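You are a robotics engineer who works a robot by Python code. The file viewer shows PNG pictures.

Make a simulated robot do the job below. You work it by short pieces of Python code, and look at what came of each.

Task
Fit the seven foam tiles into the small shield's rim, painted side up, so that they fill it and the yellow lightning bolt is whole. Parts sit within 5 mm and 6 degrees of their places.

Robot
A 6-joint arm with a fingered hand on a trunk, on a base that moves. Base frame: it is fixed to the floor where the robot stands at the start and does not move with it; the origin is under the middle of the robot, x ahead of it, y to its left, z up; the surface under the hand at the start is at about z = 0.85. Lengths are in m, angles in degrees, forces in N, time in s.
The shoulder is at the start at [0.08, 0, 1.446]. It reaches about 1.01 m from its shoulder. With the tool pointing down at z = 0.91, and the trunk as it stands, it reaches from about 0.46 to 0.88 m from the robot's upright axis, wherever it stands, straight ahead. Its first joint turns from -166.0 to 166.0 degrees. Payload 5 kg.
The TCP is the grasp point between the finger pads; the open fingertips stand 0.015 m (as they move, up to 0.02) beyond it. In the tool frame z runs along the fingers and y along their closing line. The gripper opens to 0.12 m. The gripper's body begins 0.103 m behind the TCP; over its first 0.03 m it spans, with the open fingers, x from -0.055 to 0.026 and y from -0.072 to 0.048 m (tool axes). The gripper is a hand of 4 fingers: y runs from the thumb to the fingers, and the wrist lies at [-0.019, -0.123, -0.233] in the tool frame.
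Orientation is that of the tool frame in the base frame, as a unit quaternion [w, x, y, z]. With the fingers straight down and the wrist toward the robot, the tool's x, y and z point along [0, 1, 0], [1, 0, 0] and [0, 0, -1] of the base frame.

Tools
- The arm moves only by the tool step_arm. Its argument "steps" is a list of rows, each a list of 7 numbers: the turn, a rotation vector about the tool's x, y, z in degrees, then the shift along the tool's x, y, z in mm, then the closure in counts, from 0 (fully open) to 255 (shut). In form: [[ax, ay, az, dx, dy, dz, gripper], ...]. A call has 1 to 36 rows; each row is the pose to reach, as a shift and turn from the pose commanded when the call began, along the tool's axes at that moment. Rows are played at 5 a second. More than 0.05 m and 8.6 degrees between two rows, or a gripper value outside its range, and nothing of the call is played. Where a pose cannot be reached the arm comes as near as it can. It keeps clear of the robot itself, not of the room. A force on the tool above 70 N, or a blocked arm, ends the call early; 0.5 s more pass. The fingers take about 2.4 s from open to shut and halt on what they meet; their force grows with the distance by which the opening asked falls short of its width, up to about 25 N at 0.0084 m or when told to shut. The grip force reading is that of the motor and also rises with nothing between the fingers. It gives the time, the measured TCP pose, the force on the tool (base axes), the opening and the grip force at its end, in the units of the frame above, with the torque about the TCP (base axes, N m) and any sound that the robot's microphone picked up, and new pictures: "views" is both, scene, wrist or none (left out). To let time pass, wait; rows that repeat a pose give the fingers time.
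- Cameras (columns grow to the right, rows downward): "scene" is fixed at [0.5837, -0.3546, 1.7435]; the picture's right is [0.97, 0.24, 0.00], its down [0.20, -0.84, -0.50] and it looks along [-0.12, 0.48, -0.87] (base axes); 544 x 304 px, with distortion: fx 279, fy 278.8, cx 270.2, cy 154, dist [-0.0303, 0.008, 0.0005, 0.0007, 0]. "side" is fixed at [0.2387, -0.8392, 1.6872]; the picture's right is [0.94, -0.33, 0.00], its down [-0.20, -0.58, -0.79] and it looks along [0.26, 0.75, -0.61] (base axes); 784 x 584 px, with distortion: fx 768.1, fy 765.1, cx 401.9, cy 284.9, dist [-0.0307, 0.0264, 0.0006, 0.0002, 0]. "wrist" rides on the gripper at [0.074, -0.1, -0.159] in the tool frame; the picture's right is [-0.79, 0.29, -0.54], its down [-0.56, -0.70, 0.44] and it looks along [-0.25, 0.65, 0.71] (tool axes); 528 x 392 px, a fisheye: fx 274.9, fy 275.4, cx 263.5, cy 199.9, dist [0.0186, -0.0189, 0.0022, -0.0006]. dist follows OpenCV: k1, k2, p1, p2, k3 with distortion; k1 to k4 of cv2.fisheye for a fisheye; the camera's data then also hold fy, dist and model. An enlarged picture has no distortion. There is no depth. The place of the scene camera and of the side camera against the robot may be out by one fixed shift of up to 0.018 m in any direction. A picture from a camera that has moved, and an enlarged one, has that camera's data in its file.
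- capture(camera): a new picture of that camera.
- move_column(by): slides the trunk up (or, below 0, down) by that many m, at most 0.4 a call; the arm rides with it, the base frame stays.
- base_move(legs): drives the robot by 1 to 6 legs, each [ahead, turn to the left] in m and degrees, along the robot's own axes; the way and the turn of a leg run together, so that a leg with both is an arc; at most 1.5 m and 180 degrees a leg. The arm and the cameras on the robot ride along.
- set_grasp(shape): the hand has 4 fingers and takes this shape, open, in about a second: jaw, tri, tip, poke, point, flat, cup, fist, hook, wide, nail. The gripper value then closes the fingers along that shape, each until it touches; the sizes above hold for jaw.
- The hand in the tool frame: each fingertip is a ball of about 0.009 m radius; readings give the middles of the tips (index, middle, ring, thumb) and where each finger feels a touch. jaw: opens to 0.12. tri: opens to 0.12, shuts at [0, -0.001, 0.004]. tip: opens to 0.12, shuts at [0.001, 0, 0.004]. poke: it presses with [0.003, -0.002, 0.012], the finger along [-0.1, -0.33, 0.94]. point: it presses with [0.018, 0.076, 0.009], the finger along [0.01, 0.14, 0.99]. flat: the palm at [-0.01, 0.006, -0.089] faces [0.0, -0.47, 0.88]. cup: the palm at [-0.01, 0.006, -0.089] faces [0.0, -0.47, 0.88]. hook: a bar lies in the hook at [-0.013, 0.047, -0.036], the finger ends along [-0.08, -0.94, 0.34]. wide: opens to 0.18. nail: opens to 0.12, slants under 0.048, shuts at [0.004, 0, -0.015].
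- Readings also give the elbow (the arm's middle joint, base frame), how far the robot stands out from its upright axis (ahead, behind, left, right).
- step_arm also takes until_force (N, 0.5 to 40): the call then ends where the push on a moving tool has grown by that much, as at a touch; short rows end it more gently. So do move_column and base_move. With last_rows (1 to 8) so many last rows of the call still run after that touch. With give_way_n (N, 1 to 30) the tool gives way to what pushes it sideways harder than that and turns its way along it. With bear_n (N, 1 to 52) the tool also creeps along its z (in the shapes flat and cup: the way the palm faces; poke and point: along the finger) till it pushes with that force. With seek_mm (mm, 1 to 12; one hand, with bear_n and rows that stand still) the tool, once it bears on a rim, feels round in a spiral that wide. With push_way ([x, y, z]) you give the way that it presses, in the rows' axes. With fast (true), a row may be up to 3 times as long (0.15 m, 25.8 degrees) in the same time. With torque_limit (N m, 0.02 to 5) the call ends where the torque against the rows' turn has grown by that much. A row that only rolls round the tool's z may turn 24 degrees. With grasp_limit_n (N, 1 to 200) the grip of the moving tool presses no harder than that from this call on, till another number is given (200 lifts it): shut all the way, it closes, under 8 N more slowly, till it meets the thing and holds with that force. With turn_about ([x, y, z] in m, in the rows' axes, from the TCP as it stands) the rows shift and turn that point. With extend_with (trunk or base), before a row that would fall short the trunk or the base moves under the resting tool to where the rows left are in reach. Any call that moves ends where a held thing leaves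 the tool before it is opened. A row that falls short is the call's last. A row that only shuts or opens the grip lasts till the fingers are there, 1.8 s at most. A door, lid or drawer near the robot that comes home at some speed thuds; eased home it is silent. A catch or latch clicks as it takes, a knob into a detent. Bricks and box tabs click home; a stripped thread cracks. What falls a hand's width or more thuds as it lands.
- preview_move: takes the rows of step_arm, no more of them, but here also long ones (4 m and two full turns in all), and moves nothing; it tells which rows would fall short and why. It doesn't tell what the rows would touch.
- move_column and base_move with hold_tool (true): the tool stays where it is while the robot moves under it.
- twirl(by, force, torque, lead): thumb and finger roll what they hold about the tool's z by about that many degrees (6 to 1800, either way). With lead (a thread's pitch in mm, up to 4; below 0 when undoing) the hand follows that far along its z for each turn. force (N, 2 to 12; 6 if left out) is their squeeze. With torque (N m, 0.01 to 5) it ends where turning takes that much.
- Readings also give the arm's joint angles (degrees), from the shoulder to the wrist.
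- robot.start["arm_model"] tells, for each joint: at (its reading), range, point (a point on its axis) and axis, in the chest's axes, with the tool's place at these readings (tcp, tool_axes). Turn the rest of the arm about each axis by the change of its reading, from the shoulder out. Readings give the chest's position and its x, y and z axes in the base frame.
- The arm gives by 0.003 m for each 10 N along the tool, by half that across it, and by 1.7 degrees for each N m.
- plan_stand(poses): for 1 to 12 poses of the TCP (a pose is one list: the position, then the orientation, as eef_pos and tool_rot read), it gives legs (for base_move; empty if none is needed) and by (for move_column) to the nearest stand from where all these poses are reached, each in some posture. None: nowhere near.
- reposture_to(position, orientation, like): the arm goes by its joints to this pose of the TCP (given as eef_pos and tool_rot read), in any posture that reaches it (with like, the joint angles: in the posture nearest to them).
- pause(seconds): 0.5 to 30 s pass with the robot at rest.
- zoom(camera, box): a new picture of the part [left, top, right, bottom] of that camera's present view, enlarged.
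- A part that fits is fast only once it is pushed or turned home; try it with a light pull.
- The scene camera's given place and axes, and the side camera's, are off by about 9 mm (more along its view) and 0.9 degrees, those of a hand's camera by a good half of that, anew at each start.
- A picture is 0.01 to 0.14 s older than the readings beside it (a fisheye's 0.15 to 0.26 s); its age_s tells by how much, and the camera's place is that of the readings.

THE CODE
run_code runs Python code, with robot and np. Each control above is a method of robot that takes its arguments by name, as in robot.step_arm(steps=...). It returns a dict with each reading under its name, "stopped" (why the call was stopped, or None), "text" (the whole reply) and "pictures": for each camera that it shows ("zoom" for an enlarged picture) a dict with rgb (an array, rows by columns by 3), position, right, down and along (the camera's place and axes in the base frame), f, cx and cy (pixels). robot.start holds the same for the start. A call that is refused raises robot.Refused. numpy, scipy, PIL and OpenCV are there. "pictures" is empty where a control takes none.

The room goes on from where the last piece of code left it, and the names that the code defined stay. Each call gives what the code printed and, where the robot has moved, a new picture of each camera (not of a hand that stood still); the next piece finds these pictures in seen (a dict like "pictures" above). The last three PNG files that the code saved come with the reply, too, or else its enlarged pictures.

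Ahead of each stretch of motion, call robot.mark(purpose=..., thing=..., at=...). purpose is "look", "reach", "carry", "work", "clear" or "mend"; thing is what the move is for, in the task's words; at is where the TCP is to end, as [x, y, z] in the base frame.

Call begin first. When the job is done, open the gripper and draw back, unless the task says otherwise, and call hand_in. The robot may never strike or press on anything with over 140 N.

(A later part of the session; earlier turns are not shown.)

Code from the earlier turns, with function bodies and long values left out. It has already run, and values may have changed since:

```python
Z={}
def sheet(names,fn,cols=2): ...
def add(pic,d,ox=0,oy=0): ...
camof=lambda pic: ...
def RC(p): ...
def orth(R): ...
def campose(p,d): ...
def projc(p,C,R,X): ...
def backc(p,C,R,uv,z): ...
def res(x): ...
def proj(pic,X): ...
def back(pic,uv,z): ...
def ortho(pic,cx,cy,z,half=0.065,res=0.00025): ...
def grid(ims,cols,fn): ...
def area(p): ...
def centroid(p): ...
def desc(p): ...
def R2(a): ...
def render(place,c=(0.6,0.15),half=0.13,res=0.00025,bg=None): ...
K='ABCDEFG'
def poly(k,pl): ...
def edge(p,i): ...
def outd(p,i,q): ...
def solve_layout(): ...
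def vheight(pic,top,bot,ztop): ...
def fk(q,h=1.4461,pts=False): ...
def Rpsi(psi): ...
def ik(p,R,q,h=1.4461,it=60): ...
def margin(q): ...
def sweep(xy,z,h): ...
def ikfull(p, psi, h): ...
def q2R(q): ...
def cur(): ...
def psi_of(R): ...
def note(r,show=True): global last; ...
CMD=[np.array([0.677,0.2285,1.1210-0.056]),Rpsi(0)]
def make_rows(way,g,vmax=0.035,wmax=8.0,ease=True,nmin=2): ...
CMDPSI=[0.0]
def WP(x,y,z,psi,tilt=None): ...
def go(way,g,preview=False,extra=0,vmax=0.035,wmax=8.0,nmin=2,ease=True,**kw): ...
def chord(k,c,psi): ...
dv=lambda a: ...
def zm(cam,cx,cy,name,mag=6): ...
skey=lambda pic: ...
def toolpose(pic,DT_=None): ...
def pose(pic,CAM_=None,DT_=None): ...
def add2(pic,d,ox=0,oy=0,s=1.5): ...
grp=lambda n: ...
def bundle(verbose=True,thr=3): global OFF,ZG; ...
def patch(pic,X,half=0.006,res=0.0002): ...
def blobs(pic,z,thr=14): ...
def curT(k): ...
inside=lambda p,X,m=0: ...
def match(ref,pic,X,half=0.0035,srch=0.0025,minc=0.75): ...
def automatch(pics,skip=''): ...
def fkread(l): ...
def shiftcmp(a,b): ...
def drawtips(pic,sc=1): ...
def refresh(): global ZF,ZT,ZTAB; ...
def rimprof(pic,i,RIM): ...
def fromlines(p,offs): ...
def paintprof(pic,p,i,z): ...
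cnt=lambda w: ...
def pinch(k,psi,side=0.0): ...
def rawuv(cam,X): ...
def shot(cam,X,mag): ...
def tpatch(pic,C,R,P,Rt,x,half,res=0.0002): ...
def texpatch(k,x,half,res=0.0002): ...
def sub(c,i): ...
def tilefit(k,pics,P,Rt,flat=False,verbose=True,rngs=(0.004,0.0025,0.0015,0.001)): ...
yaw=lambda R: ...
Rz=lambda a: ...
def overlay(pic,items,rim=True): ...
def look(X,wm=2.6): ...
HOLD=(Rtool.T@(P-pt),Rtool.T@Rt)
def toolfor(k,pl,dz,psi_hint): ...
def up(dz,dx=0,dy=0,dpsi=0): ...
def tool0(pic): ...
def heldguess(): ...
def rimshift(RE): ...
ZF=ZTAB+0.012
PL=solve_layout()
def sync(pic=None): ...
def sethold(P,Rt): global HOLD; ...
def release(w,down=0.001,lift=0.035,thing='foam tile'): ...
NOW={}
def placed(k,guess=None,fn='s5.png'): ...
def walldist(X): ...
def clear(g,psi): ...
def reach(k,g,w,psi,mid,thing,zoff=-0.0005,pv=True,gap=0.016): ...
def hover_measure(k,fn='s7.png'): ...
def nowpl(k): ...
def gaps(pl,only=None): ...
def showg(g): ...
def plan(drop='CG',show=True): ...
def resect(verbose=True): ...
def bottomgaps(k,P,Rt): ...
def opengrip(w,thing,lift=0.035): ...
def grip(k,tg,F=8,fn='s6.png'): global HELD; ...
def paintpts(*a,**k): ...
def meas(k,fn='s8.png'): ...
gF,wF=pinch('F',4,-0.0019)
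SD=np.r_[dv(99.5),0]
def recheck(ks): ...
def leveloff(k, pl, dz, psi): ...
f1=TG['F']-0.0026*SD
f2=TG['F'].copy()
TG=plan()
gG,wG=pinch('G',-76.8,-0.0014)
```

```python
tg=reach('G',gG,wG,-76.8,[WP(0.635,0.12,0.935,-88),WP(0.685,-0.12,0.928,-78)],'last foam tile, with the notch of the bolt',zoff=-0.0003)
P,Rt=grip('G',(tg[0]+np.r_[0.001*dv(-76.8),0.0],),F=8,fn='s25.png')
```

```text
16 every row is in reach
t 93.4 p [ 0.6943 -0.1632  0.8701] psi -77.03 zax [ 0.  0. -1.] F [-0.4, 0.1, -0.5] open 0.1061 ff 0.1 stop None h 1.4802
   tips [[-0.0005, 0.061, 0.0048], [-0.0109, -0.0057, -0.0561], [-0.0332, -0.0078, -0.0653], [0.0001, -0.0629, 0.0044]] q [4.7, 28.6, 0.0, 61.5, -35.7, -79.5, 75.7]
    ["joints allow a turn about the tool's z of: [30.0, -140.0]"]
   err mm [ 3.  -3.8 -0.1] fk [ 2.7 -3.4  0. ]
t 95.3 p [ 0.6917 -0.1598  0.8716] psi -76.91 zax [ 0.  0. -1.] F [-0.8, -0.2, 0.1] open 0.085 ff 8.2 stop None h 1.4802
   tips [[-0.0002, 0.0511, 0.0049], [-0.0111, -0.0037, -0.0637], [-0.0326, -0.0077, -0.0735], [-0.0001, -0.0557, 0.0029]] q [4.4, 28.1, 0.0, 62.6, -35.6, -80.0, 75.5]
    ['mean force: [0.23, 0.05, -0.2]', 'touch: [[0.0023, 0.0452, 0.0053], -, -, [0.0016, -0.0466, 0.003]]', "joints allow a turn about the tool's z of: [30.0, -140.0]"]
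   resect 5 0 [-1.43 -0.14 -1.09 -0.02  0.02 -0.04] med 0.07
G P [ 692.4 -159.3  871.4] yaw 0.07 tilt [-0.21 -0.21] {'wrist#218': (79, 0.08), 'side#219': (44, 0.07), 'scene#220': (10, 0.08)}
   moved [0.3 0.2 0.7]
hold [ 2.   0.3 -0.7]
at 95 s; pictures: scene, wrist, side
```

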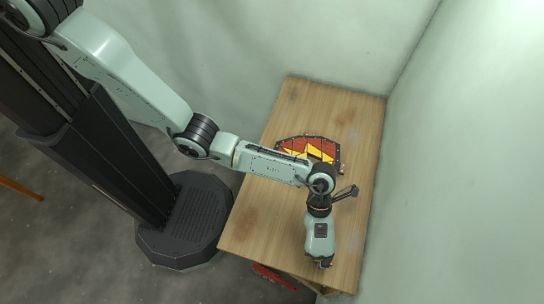

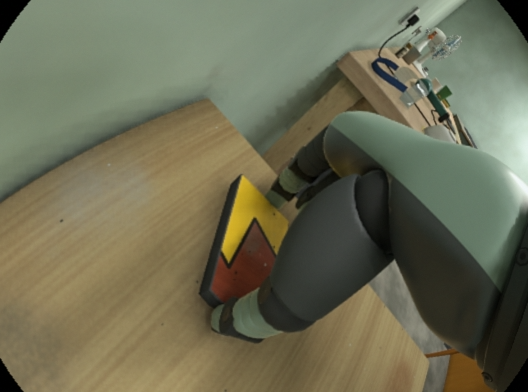

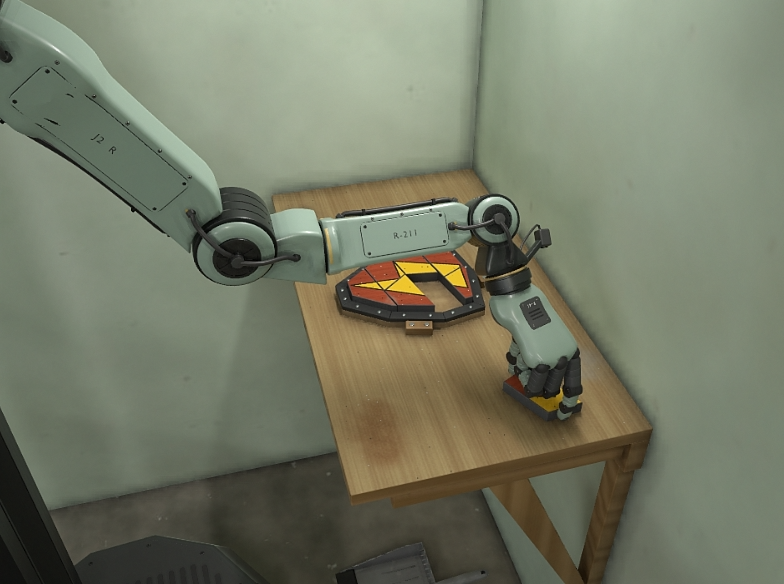

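```python
entG=TG['G']-0.001*SD
hv=toolfor('G',entG,0.0255,90); print(hv[0],hv[2])
way=[up(0.026),WP(0.675,-0.10,0.925,-45),WP(0.636,0.085,0.924,78),hv]
rows=go(way,255,preview=True)
robot.mark(purpose='carry',thing='last foam tile, with the notch of the bolt',at=[float(v) for v in toolfor('G',TG['G'],0.015,90)[0]])
go(way,255)
def measw(k,fn):
    note(robot.pause(seconds=0.5),False); sync(); n=resect(); sync(n)
    P,Rt=heldguess(); pics=look(P); P,Rt=tilefit(k,pics[:1],P,Rt)
    Pa,Ra=tilefit(k,pics,P,Rt,rngs=(0.002,0.0015,0.001))
    if np.linalg.norm(Pa-P)<0.0012: P,Rt=Pa,Ra
    pl={m:nowpl(m) for m in NOW}; pl[k]=np.r_[P[:2],yaw(Rt)]; showg(gaps(pl,k)); bottomgaps(k,P,Rt)
    sethold(P,Rt); grid([overlay(p,[(k,P,Rt)]+[(m,*NOW[m]) for m in 'CFE']) for p in pics],3,fn); return P,Rt,pics
P,Rt,pics=measw('G','s26.png')
for m in 'CB':
    n=shot('wrist',NOW[m][0],3); Pm,Rm=tilefit(m,[n],*NOW[m],flat=ZF+0.02); print(np.round((Pm-NOW[m][0])*1000,2))
```

```text
[0.63518491 0.10302853 0.90736964] 90.21784854177648
24 rows; every row is in reach
fingertips at the last pose, as now bent (base frame): [[0.635, 0.154, 0.903], [0.646, 0.099, 0.971], [0.668, 0.095, 0.981], [0.636, 0.048, 0.904]]
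t 100.5 p [0.6365 0.1034 0.9054] psi 90.57 zax [ 0.    -0.002 -1.   ] F [0.0, -0.5, 0.9] open 0.0868 ff 7.8 stop None h 1.4802
   tips [[-0.0002, 0.0511, 0.0049], [-0.0105, -0.0031, -0.0693], [-0.0327, -0.0046, -0.0774], [0.0004, -0.0549, 0.0038]] q [1.9, 29.4, 0.0, 66.3, 37.1, -95.9, -88.6]
    ['touch: [[0.0024, 0.0448, 0.0048], -, -, [0.0004, -0.0466, 0.0039]]', "joints allow a turn about the tool's z of: [230.0, -50.0]"]
   read-cmd mm [ 1.3  0.4 -2. ] deg [-0.29  0.2   0.36]
   resect 33 0 [-0.95  0.39 -0.2  -0.07 -0.06  0.05] med 0.17
G P [633.1 104.  906.7] yaw 167.59 tilt [-0.44  0.28] {'wrist#229': (82, 0.04)}
G P [633.2 104.1 906.5] yaw 167.69 tilt [-0.17 -0.09] {'wrist#229': (82, 0.06), 'side#230': (82, 0.08), 'scene#231': (0, 0.0)}
   gaps {'G0-rim': [1.0, 1.6], 'G4-rim': [1.4, 1.4], 'G-C': [1.5, 1.8], 'F-G': [2.4, 0.9], 'E-G': [2.1, 1.1]}
   at the bottom face:
   gaps {'G0-rim': [1.0, 1.7], 'G4-rim': [1.5, 1.4], 'G-C': [1.6, 1.9], 'F-G': [2.3, 0.9], 'E-G': [2.1, 1.1]}
   corner heights [23.8 23.9 24.  23.8 23.7]
hold [ 2.   0.3 -0.2]
C P [582.4 107.6 882.6] yaw -5.58 tilt [ 0. -0.] {'wrist#232': (94, 0.05)}
[ 0.09  0.32 -0.28]
B P [566.2 176.5 882.6] yaw -85.32 tilt [ 0. -0.] {'wrist#233': (97, 0.04)}
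[ 0.12  0.43 -0.31]
at 101 s; pictures: scene, wrist, side
```

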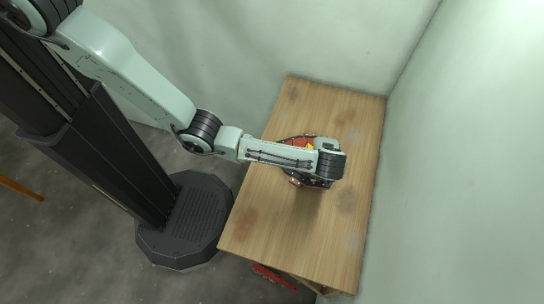

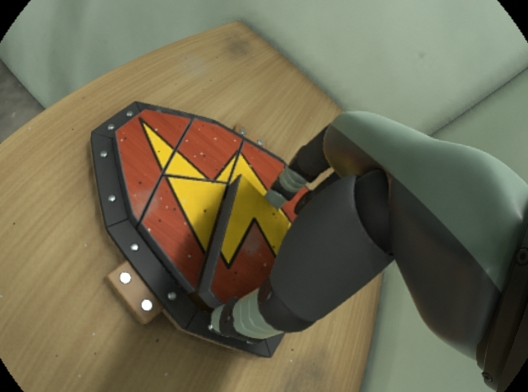

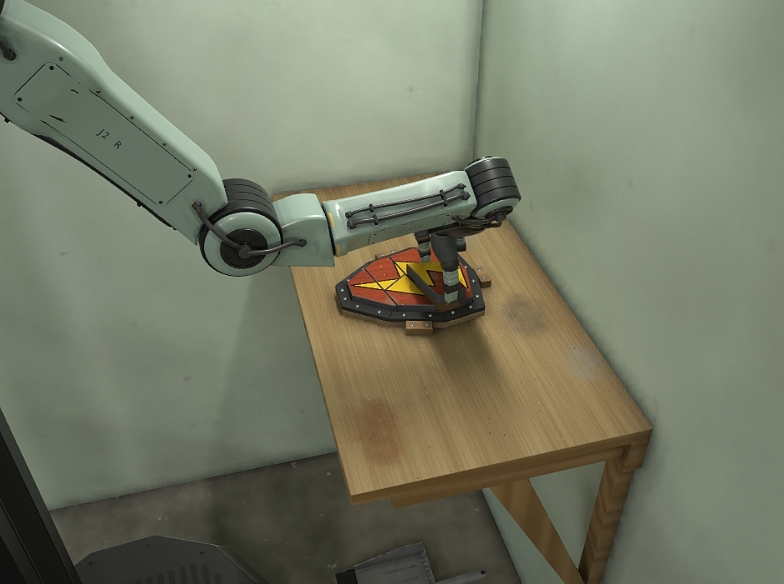

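```python
c=np.r_[P[:2],yaw(Rt)-0.3]
go([leveloff('G',c-0.0009*SD,0.0218,90),leveloff('G',c-0.0009*SD,0.0178,90),leveloff('G',c+0.0005*SD,0.0162,90)],255,vmax=0.0025,until_force=2.5)
P,Rt,pics=measw('G','s27.png')
```

```text
t 102.3 p [0.636  0.1029 0.8993] psi 90.00 zax [ 0.002  0.    -1.   ] F [0.5, -0.3, 0.1] open 0.0868 ff 8.2 stop None h 1.4802
   tips [[-0.0002, 0.0511, 0.0049], [-0.0105, -0.0031, -0.0693], [-0.0327, -0.0046, -0.0774], [0.0004, -0.0549, 0.0038]] q [1.9, 29.3, 0.0, 65.3, 37.1, -94.7, -88.7]
    ['touch: [[0.0017, 0.0451, 0.0044], -, -, [0.0003, -0.0472, 0.0041]]', "joints allow a turn about the tool's z of: [220.0, -50.0]"]
   read-cmd mm [ 1.  -1.4  0.7] deg [ 0.06  0.04 -0.21]
   resect 33 0 [-0.39  1.1  -0.47 -0.03 -0.03  0.02] med 0.16
G P [633.5 104.7 899.7] yaw 167.11 tilt [-1.4  0.1] {'wrist#242': (83, 0.04)}
G P [633.5 104.6 899.8] yaw 167.13 tilt [-1.26 -0.08] {'wrist#242': (83, 0.05), 'side#243': (78, 0.07), 'scene#244': (0, 0.0)}
   gaps {'G0-rim': [1.6, 1.8], 'G4-rim': [2.0, 1.9], 'G-C': [2.4, 1.8], 'F-G': [1.4, 0.5], 'E-G': [1.6, 1.2]}
   at the bottom face:
   gaps {'G0-rim': [1.5, 1.8], 'G4-rim': [2.2, 2.0], 'G-C': [2.9, 2.3], 'F-G': [1.3, 0.3], 'E-G': [1.1, 0.8]}
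   corner heights [17.  17.9 17.7 16.5 16.8]
hold [ 2.1  0.1 -0.4]
at 103 s; pictures: scene, wrist, side
```

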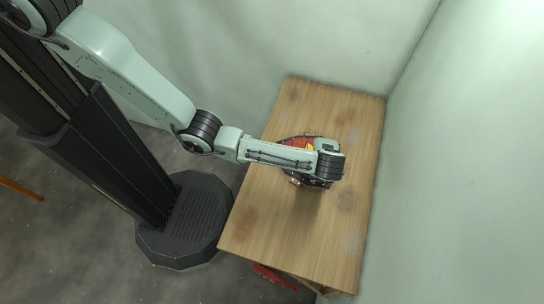

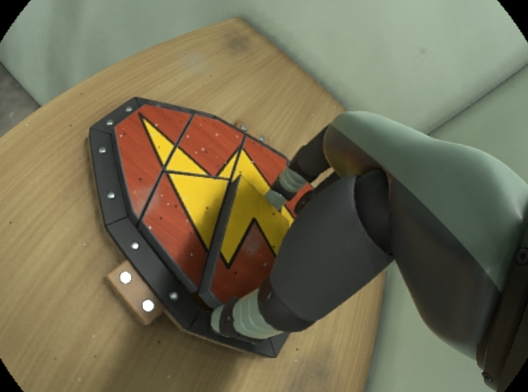

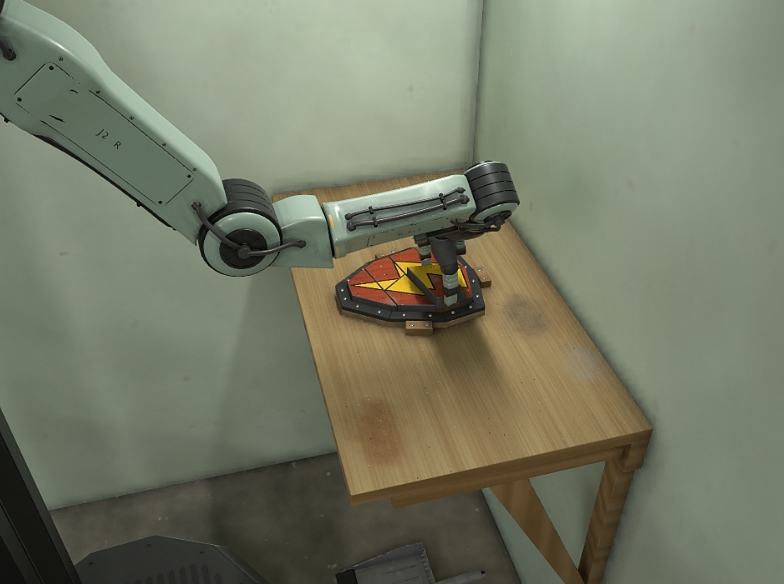

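```python
go([(CMD[0]+[-0.0005,-0.0001,-0.0012],CMD[1],CMDPSI[0]),(CMD[0]+[-0.0005,-0.0001,-0.0027],CMD[1],CMDPSI[0])],255,vmax=0.002,until_force=2)
sync(); P,Rt=heldguess(); pics=look(P); Pw,Rw=tilefit('G',pics[:1],P,Rt); P,Rt=tilefit('G',pics[:2],Pw,Rw); bottomgaps('G',P,Rt)
```

```text
t 104.2 p [0.6345 0.1033 0.8969] psi 90.00 zax [ 0.002  0.    -1.   ] F [0.2, -0.4, 1.6] open 0.0881 ff 8.3 stop stopped in row 3: the force on the tool changed by as much as was asked; the commanded pose now lies on the row's line, as far along as the tool got h 1.4802
   tips [[-0.0002, 0.0511, 0.0049], [-0.0105, -0.0031, -0.0693], [-0.0327, -0.0046, -0.0774], [0.0013, -0.0541, 0.0035]] q [1.9, 29.2, 0.0, 64.9, 37.1, -94.3, -89.1]
    ['touch: [[0.0014, 0.0464, 0.0058], -, -, [0.0017, -0.0472, 0.0036]]', "joints allow a turn about the tool's z of: [220.0, -50.0]", "stopped in row 3: the force on the tool changed by as much as was asked; the commanded pose now lies on the row's line, as far along as the tool got"]
   read-cmd mm [0. 0. 0.] deg [0. 0. 0.]
G P [632.6 103.7 897.1] yaw 167.13 tilt [-0.42  0.06] {'wrist#245': (83, 0.03)}
G P [632.8 104.4 896.2] yaw 167.10 tilt [-0.48 -0.24] {'wrist#245': (84, 0.08), 'side#246': (72, 0.25)}
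   at the bottom face:
   gaps {'G0-rim': [1.5, 1.7], 'G4-rim': [1.7, 1.6], 'G-C': [2.0, 1.3], 'F-G': [1.6, 0.7], 'E-G': [2.0, 1.7]}
   corner heights [13.3 13.7 13.9 13.5 13.3]
at 104 s; pictures: scene, wrist, side, 418_zoom.png, 419_zoom.png, 420_zoom.png
```

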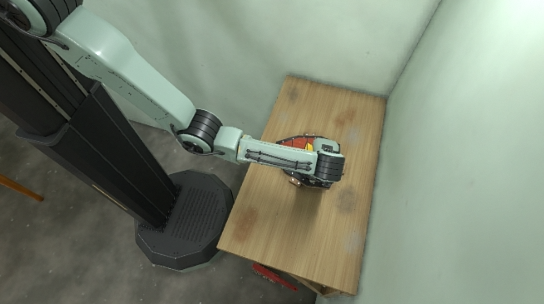

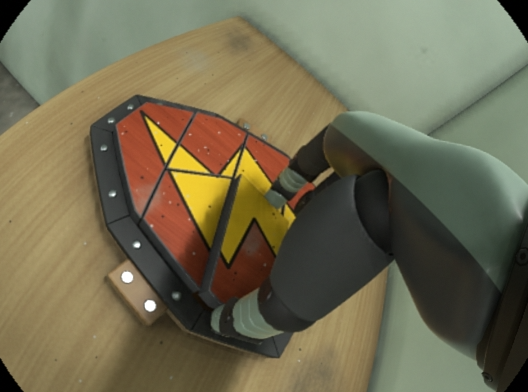

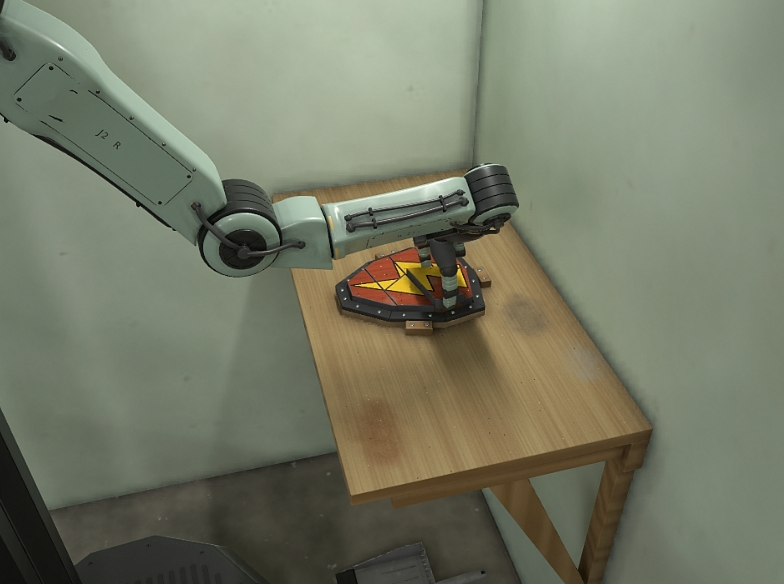

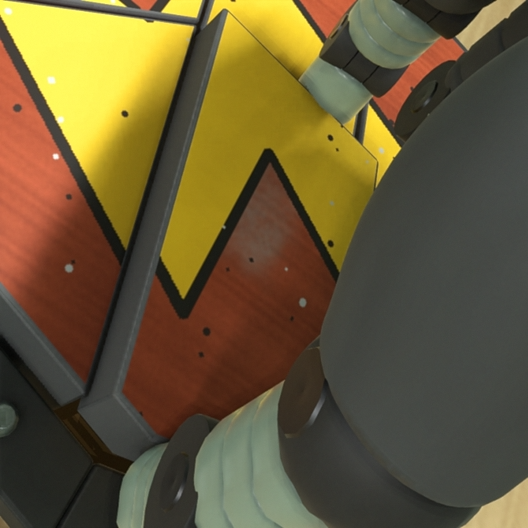

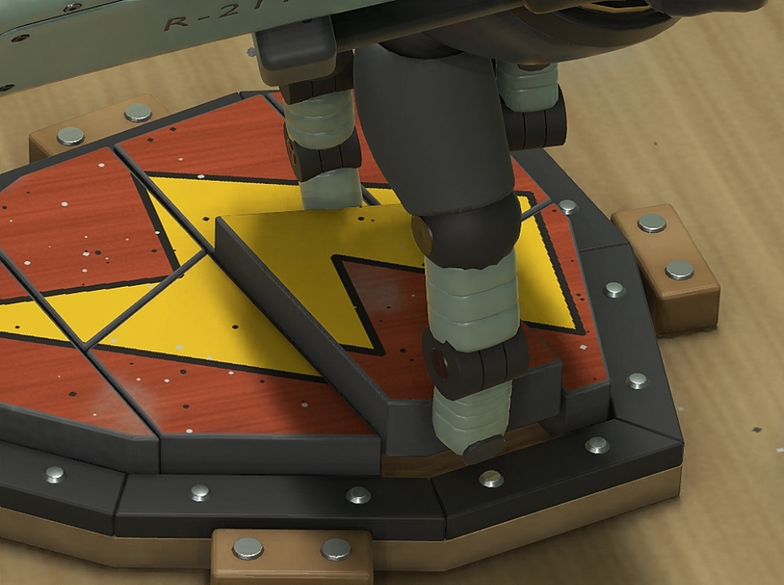

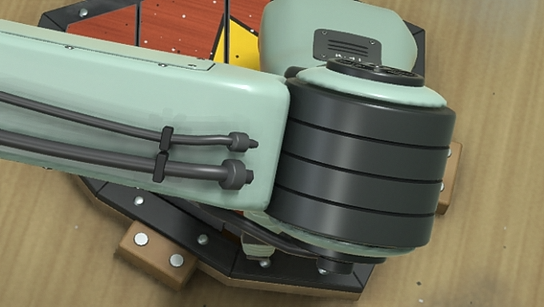

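```python
v=[0.,0.,0.]+[float(a) for a in np.round(CMD[1].T@np.array([0.0,0.0005,0.0009])*1000,2)]
robot.mark(purpose='clear',thing='last foam tile, with the notch of the bolt',at=[float(a) for a in CMD[0]+[0,0,0.001]])
note(robot.step_arm(steps=[v+[255],v+[255],v+[cnt(wG+0.009)]]))
HELD=[]; sync(); P,Rt=np.r_[TG['G'][:2],ZF+0.02],Rz(TG['G'][2]); pics=look(P); P,Rt=tilefit('G',pics[:2],P,Rt); NOW['G']=(P,Rt); bottomgaps('G',P,Rt)
```

```text
t 106.1 p [0.6352 0.1043 0.8973] psi 90.00 zax [ 0.002  0.    -1.   ] F [0.2, -0.8, 0.1] open 0.0973 ff 0.0 stop None h 1.4802
   tips [[-0.0004, 0.0568, 0.0047], [-0.0105, -0.0047, -0.058], [-0.0329, -0.0081, -0.0669], [-0.0004, -0.0596, 0.0039]] q [1.9, 29.2, 0.0, 65.1, 37.1, -94.4, -88.9]
    ['mean force: [0.03, -0.06, 0.04]', "joints allow a turn about the tool's z of: [220.0, -50.0]"]
G P [633.1 106.  881.3] yaw 166.64 tilt [-0.23 -0.26] {'wrist#248': (97, 0.14), 'side#249': (86, 0.06)}
   at the bottom face:
   gaps {'G0-rim': [3.2, 3.1], 'G4-rim': [3.3, 3.1], 'G-C': [2.9, 1.5], 'F-G': [-0.4, -0.9], 'E-G': [1.4, 1.6]}
   corner heights [-1.6 -1.4 -1.1 -1.2 -1.6]
at 106 s; pictures: scene, wrist, side, 423_zoom.png, 424_zoom.png, 425_zoom.png
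```

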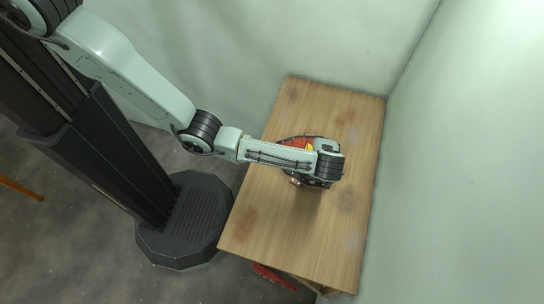

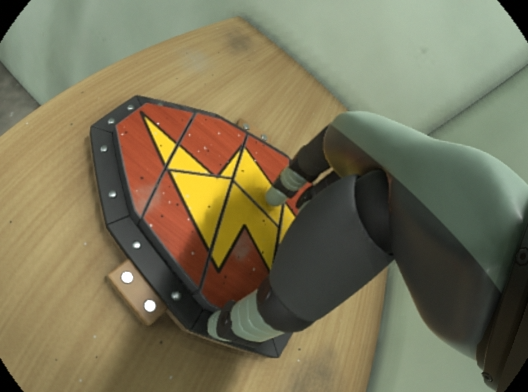

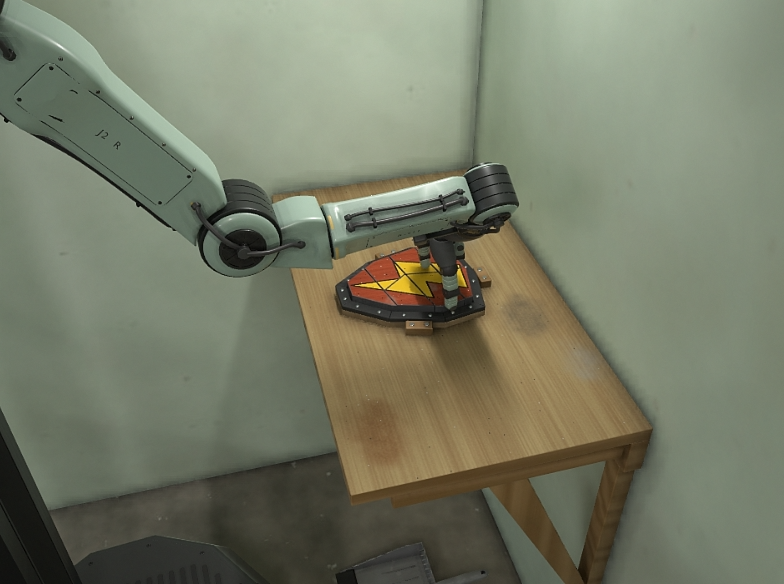

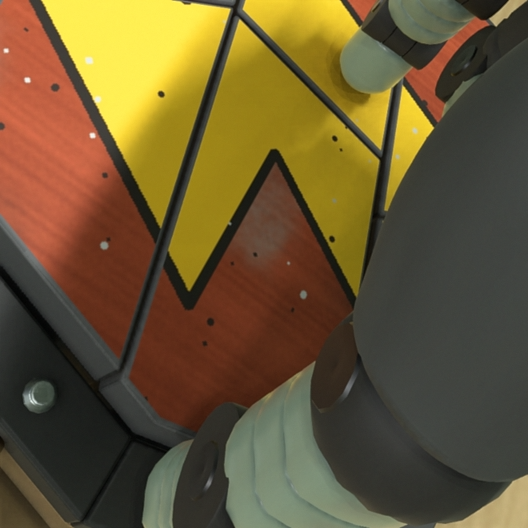

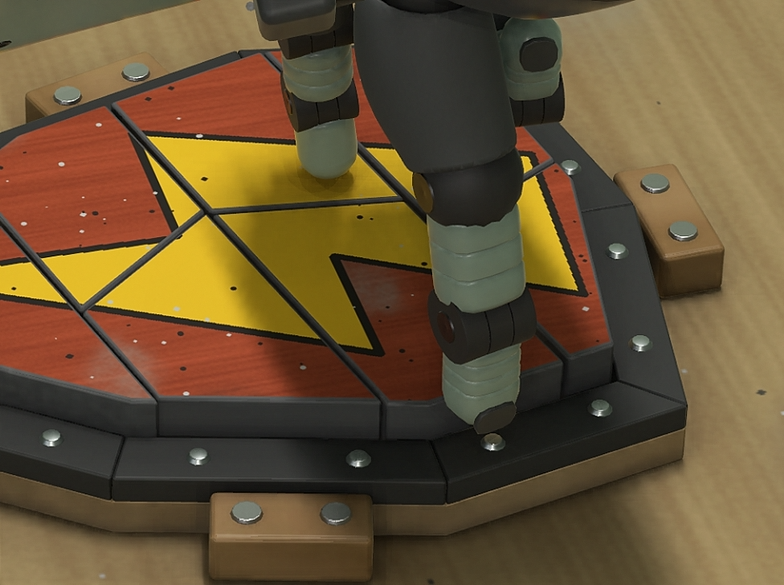

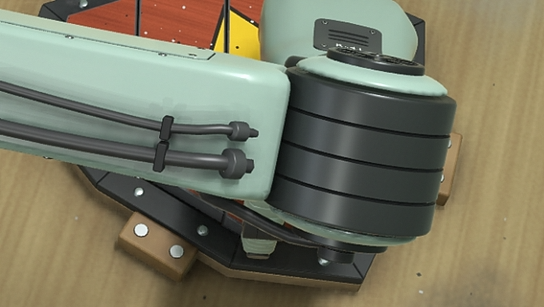

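```python
way=[up(0.035),WP(0.625,0.19,1.02,60),WP(0.61,0.28,1.08,25)]
rows=go(way,0,preview=True)
robot.mark(purpose='clear',thing='the finished shield',at=[0.61,0.28,1.08])
g0=cnt(wG+0.009)
go(way,lambda u:g0*max(0,1-max(0,u-0.15)*2))
for k in K:
    P,Rt=tilefit(k,look(NOW[k][0])[1:],np.r_[NOW[k][0][:2],ZF+0.02],Rz(yaw(NOW[k][1])),verbose=False); NOW[k]=(P,Rt)
    print(k,'off mm',np.round((P-np.r_[PL[k][:2],ZF+0.02])*1000,1),'turn %.1f'%((yaw(Rt)-PL[k][2]+180)%360-180),'tilt',np.round(np.degrees(Rt[:2,2]),1))
showg(gaps({k:nowpl(k) for k in K}))
a=shot('side',[0.6,0.145,0.875],4.2); b=shot('scene',[0.6,0.145,0.875],4.2)
grid([Z[a]['rgb'],ortho(b,0.598,0.143,ZF+0.02,half=0.145,res=0.0005)],2,'final.png')
```

```text
12 rows; every row is in reach
fingertips at the last pose, as now bent (base frame): [[0.661, 0.303, 1.076], [0.611, 0.268, 1.139], [0.616, 0.246, 1.148], [0.556, 0.254, 1.077]]
t 108.9 p [0.6119 0.2799 1.0823] psi 24.75 zax [-0.0006  0.0028 -1.    ] F [-0.4, 0.3, 0.3] open 0.1127 ff 0.0 stop None h 1.4802
   tips [[-0.0002, 0.0664, 0.0038], [-0.0108, -0.0047, -0.056], [-0.0324, -0.0077, -0.0649], [0.0007, -0.0702, 0.0017]] q [-26.1, 23.1, 0.0, 108.0, -0.6, -94.1, 1.2]
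    ["joints allow a turn about the tool's z of: [70.0, -90.0]"]
   read-cmd mm [ 1.9 -0.1  2.3] deg [ 0.16  0.04 -0.25]
A off mm [ 0.5 -0.6  0.1] turn 0.7 tilt [-0.2 -0.1]
B off mm [-0.1  0.1  0.3] turn 0.1 tilt [-0. -0.]
C off mm [-0.1  0.9  0.3] turn -0.0 tilt [-0.1 -0.1]
D off mm [-0.1  0.7  0.1] turn 0.0 tilt [-0. -0.]
E off mm [-0.1  1.2  0.2] turn 0.0 tilt [-0.1 -0. ]
F off mm [ 0.1  0.2 -0. ] turn -0.6 tilt [-0.1 -0. ]
G off mm [-0.3  0.6 -0.2] turn -0.1 tilt [-0.1 -0.1]
   gaps {'A0-rim': [0.6, 2.6], 'A1-rim': [1.0, 1.5], 'A2-rim': [1.3, 1.7], 'A4-rim': [1.7, 2.1], 'B0-rim': [1.1, 1.0], 'B4-rim': [1.0, 1.0], 'C1-rim': [2.0, 2.0], 'F0-rim': [1.3, 0.7], 'G0-rim': [1.9, 1.8], 'G4-rim': [1.8, 1.5], 'D0-rim': [1.2, 1.3], 'D1-rim': [0.5, 0.6], 'E0-rim': [2.1, 2.6], 'E1-rim': [1.6, 1.6], 'E2-rim': [0.9, 1.4], 'B-A': [2.0, 1.3], 'C-A': [1.4, 1.1], 'B-C': [1.4, 1.3], 'F-B': [2.7, 1.8], 'G-C': [1.8, 1.8], 'F-G': [1.6, 1.3], 'F-D': [2.2, 1.5], 'E-G': [2.3, 2.5], 'E-D': [1.6, 1.4]}
at 118 s; pictures: scene, wrist, side, final.png
```

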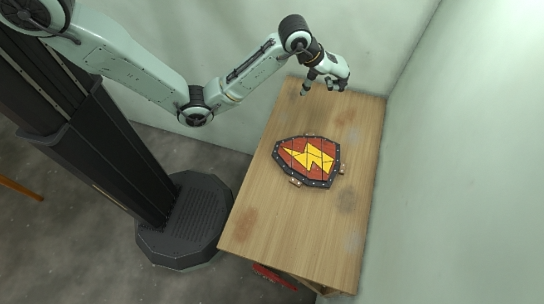

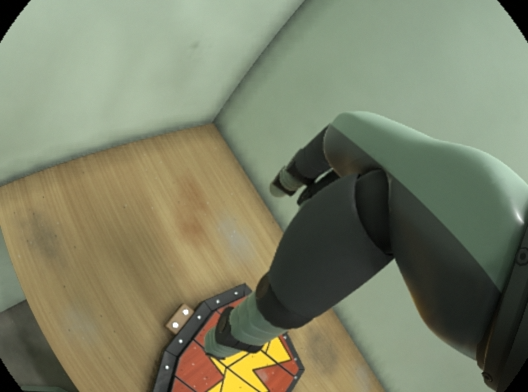

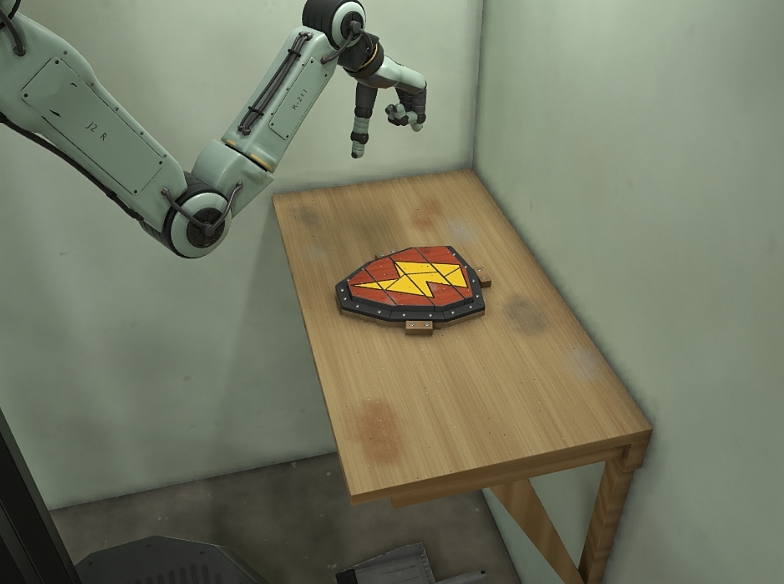

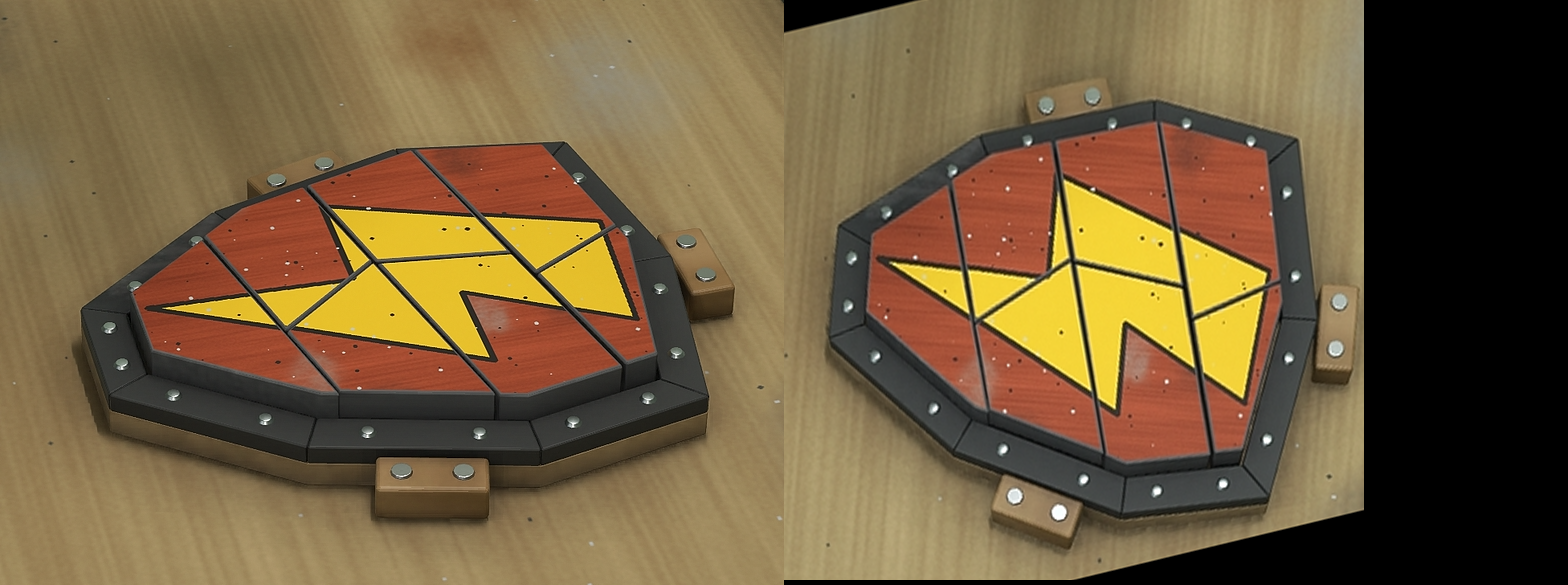

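Request:
hand_in()

```text
Handed in.
```

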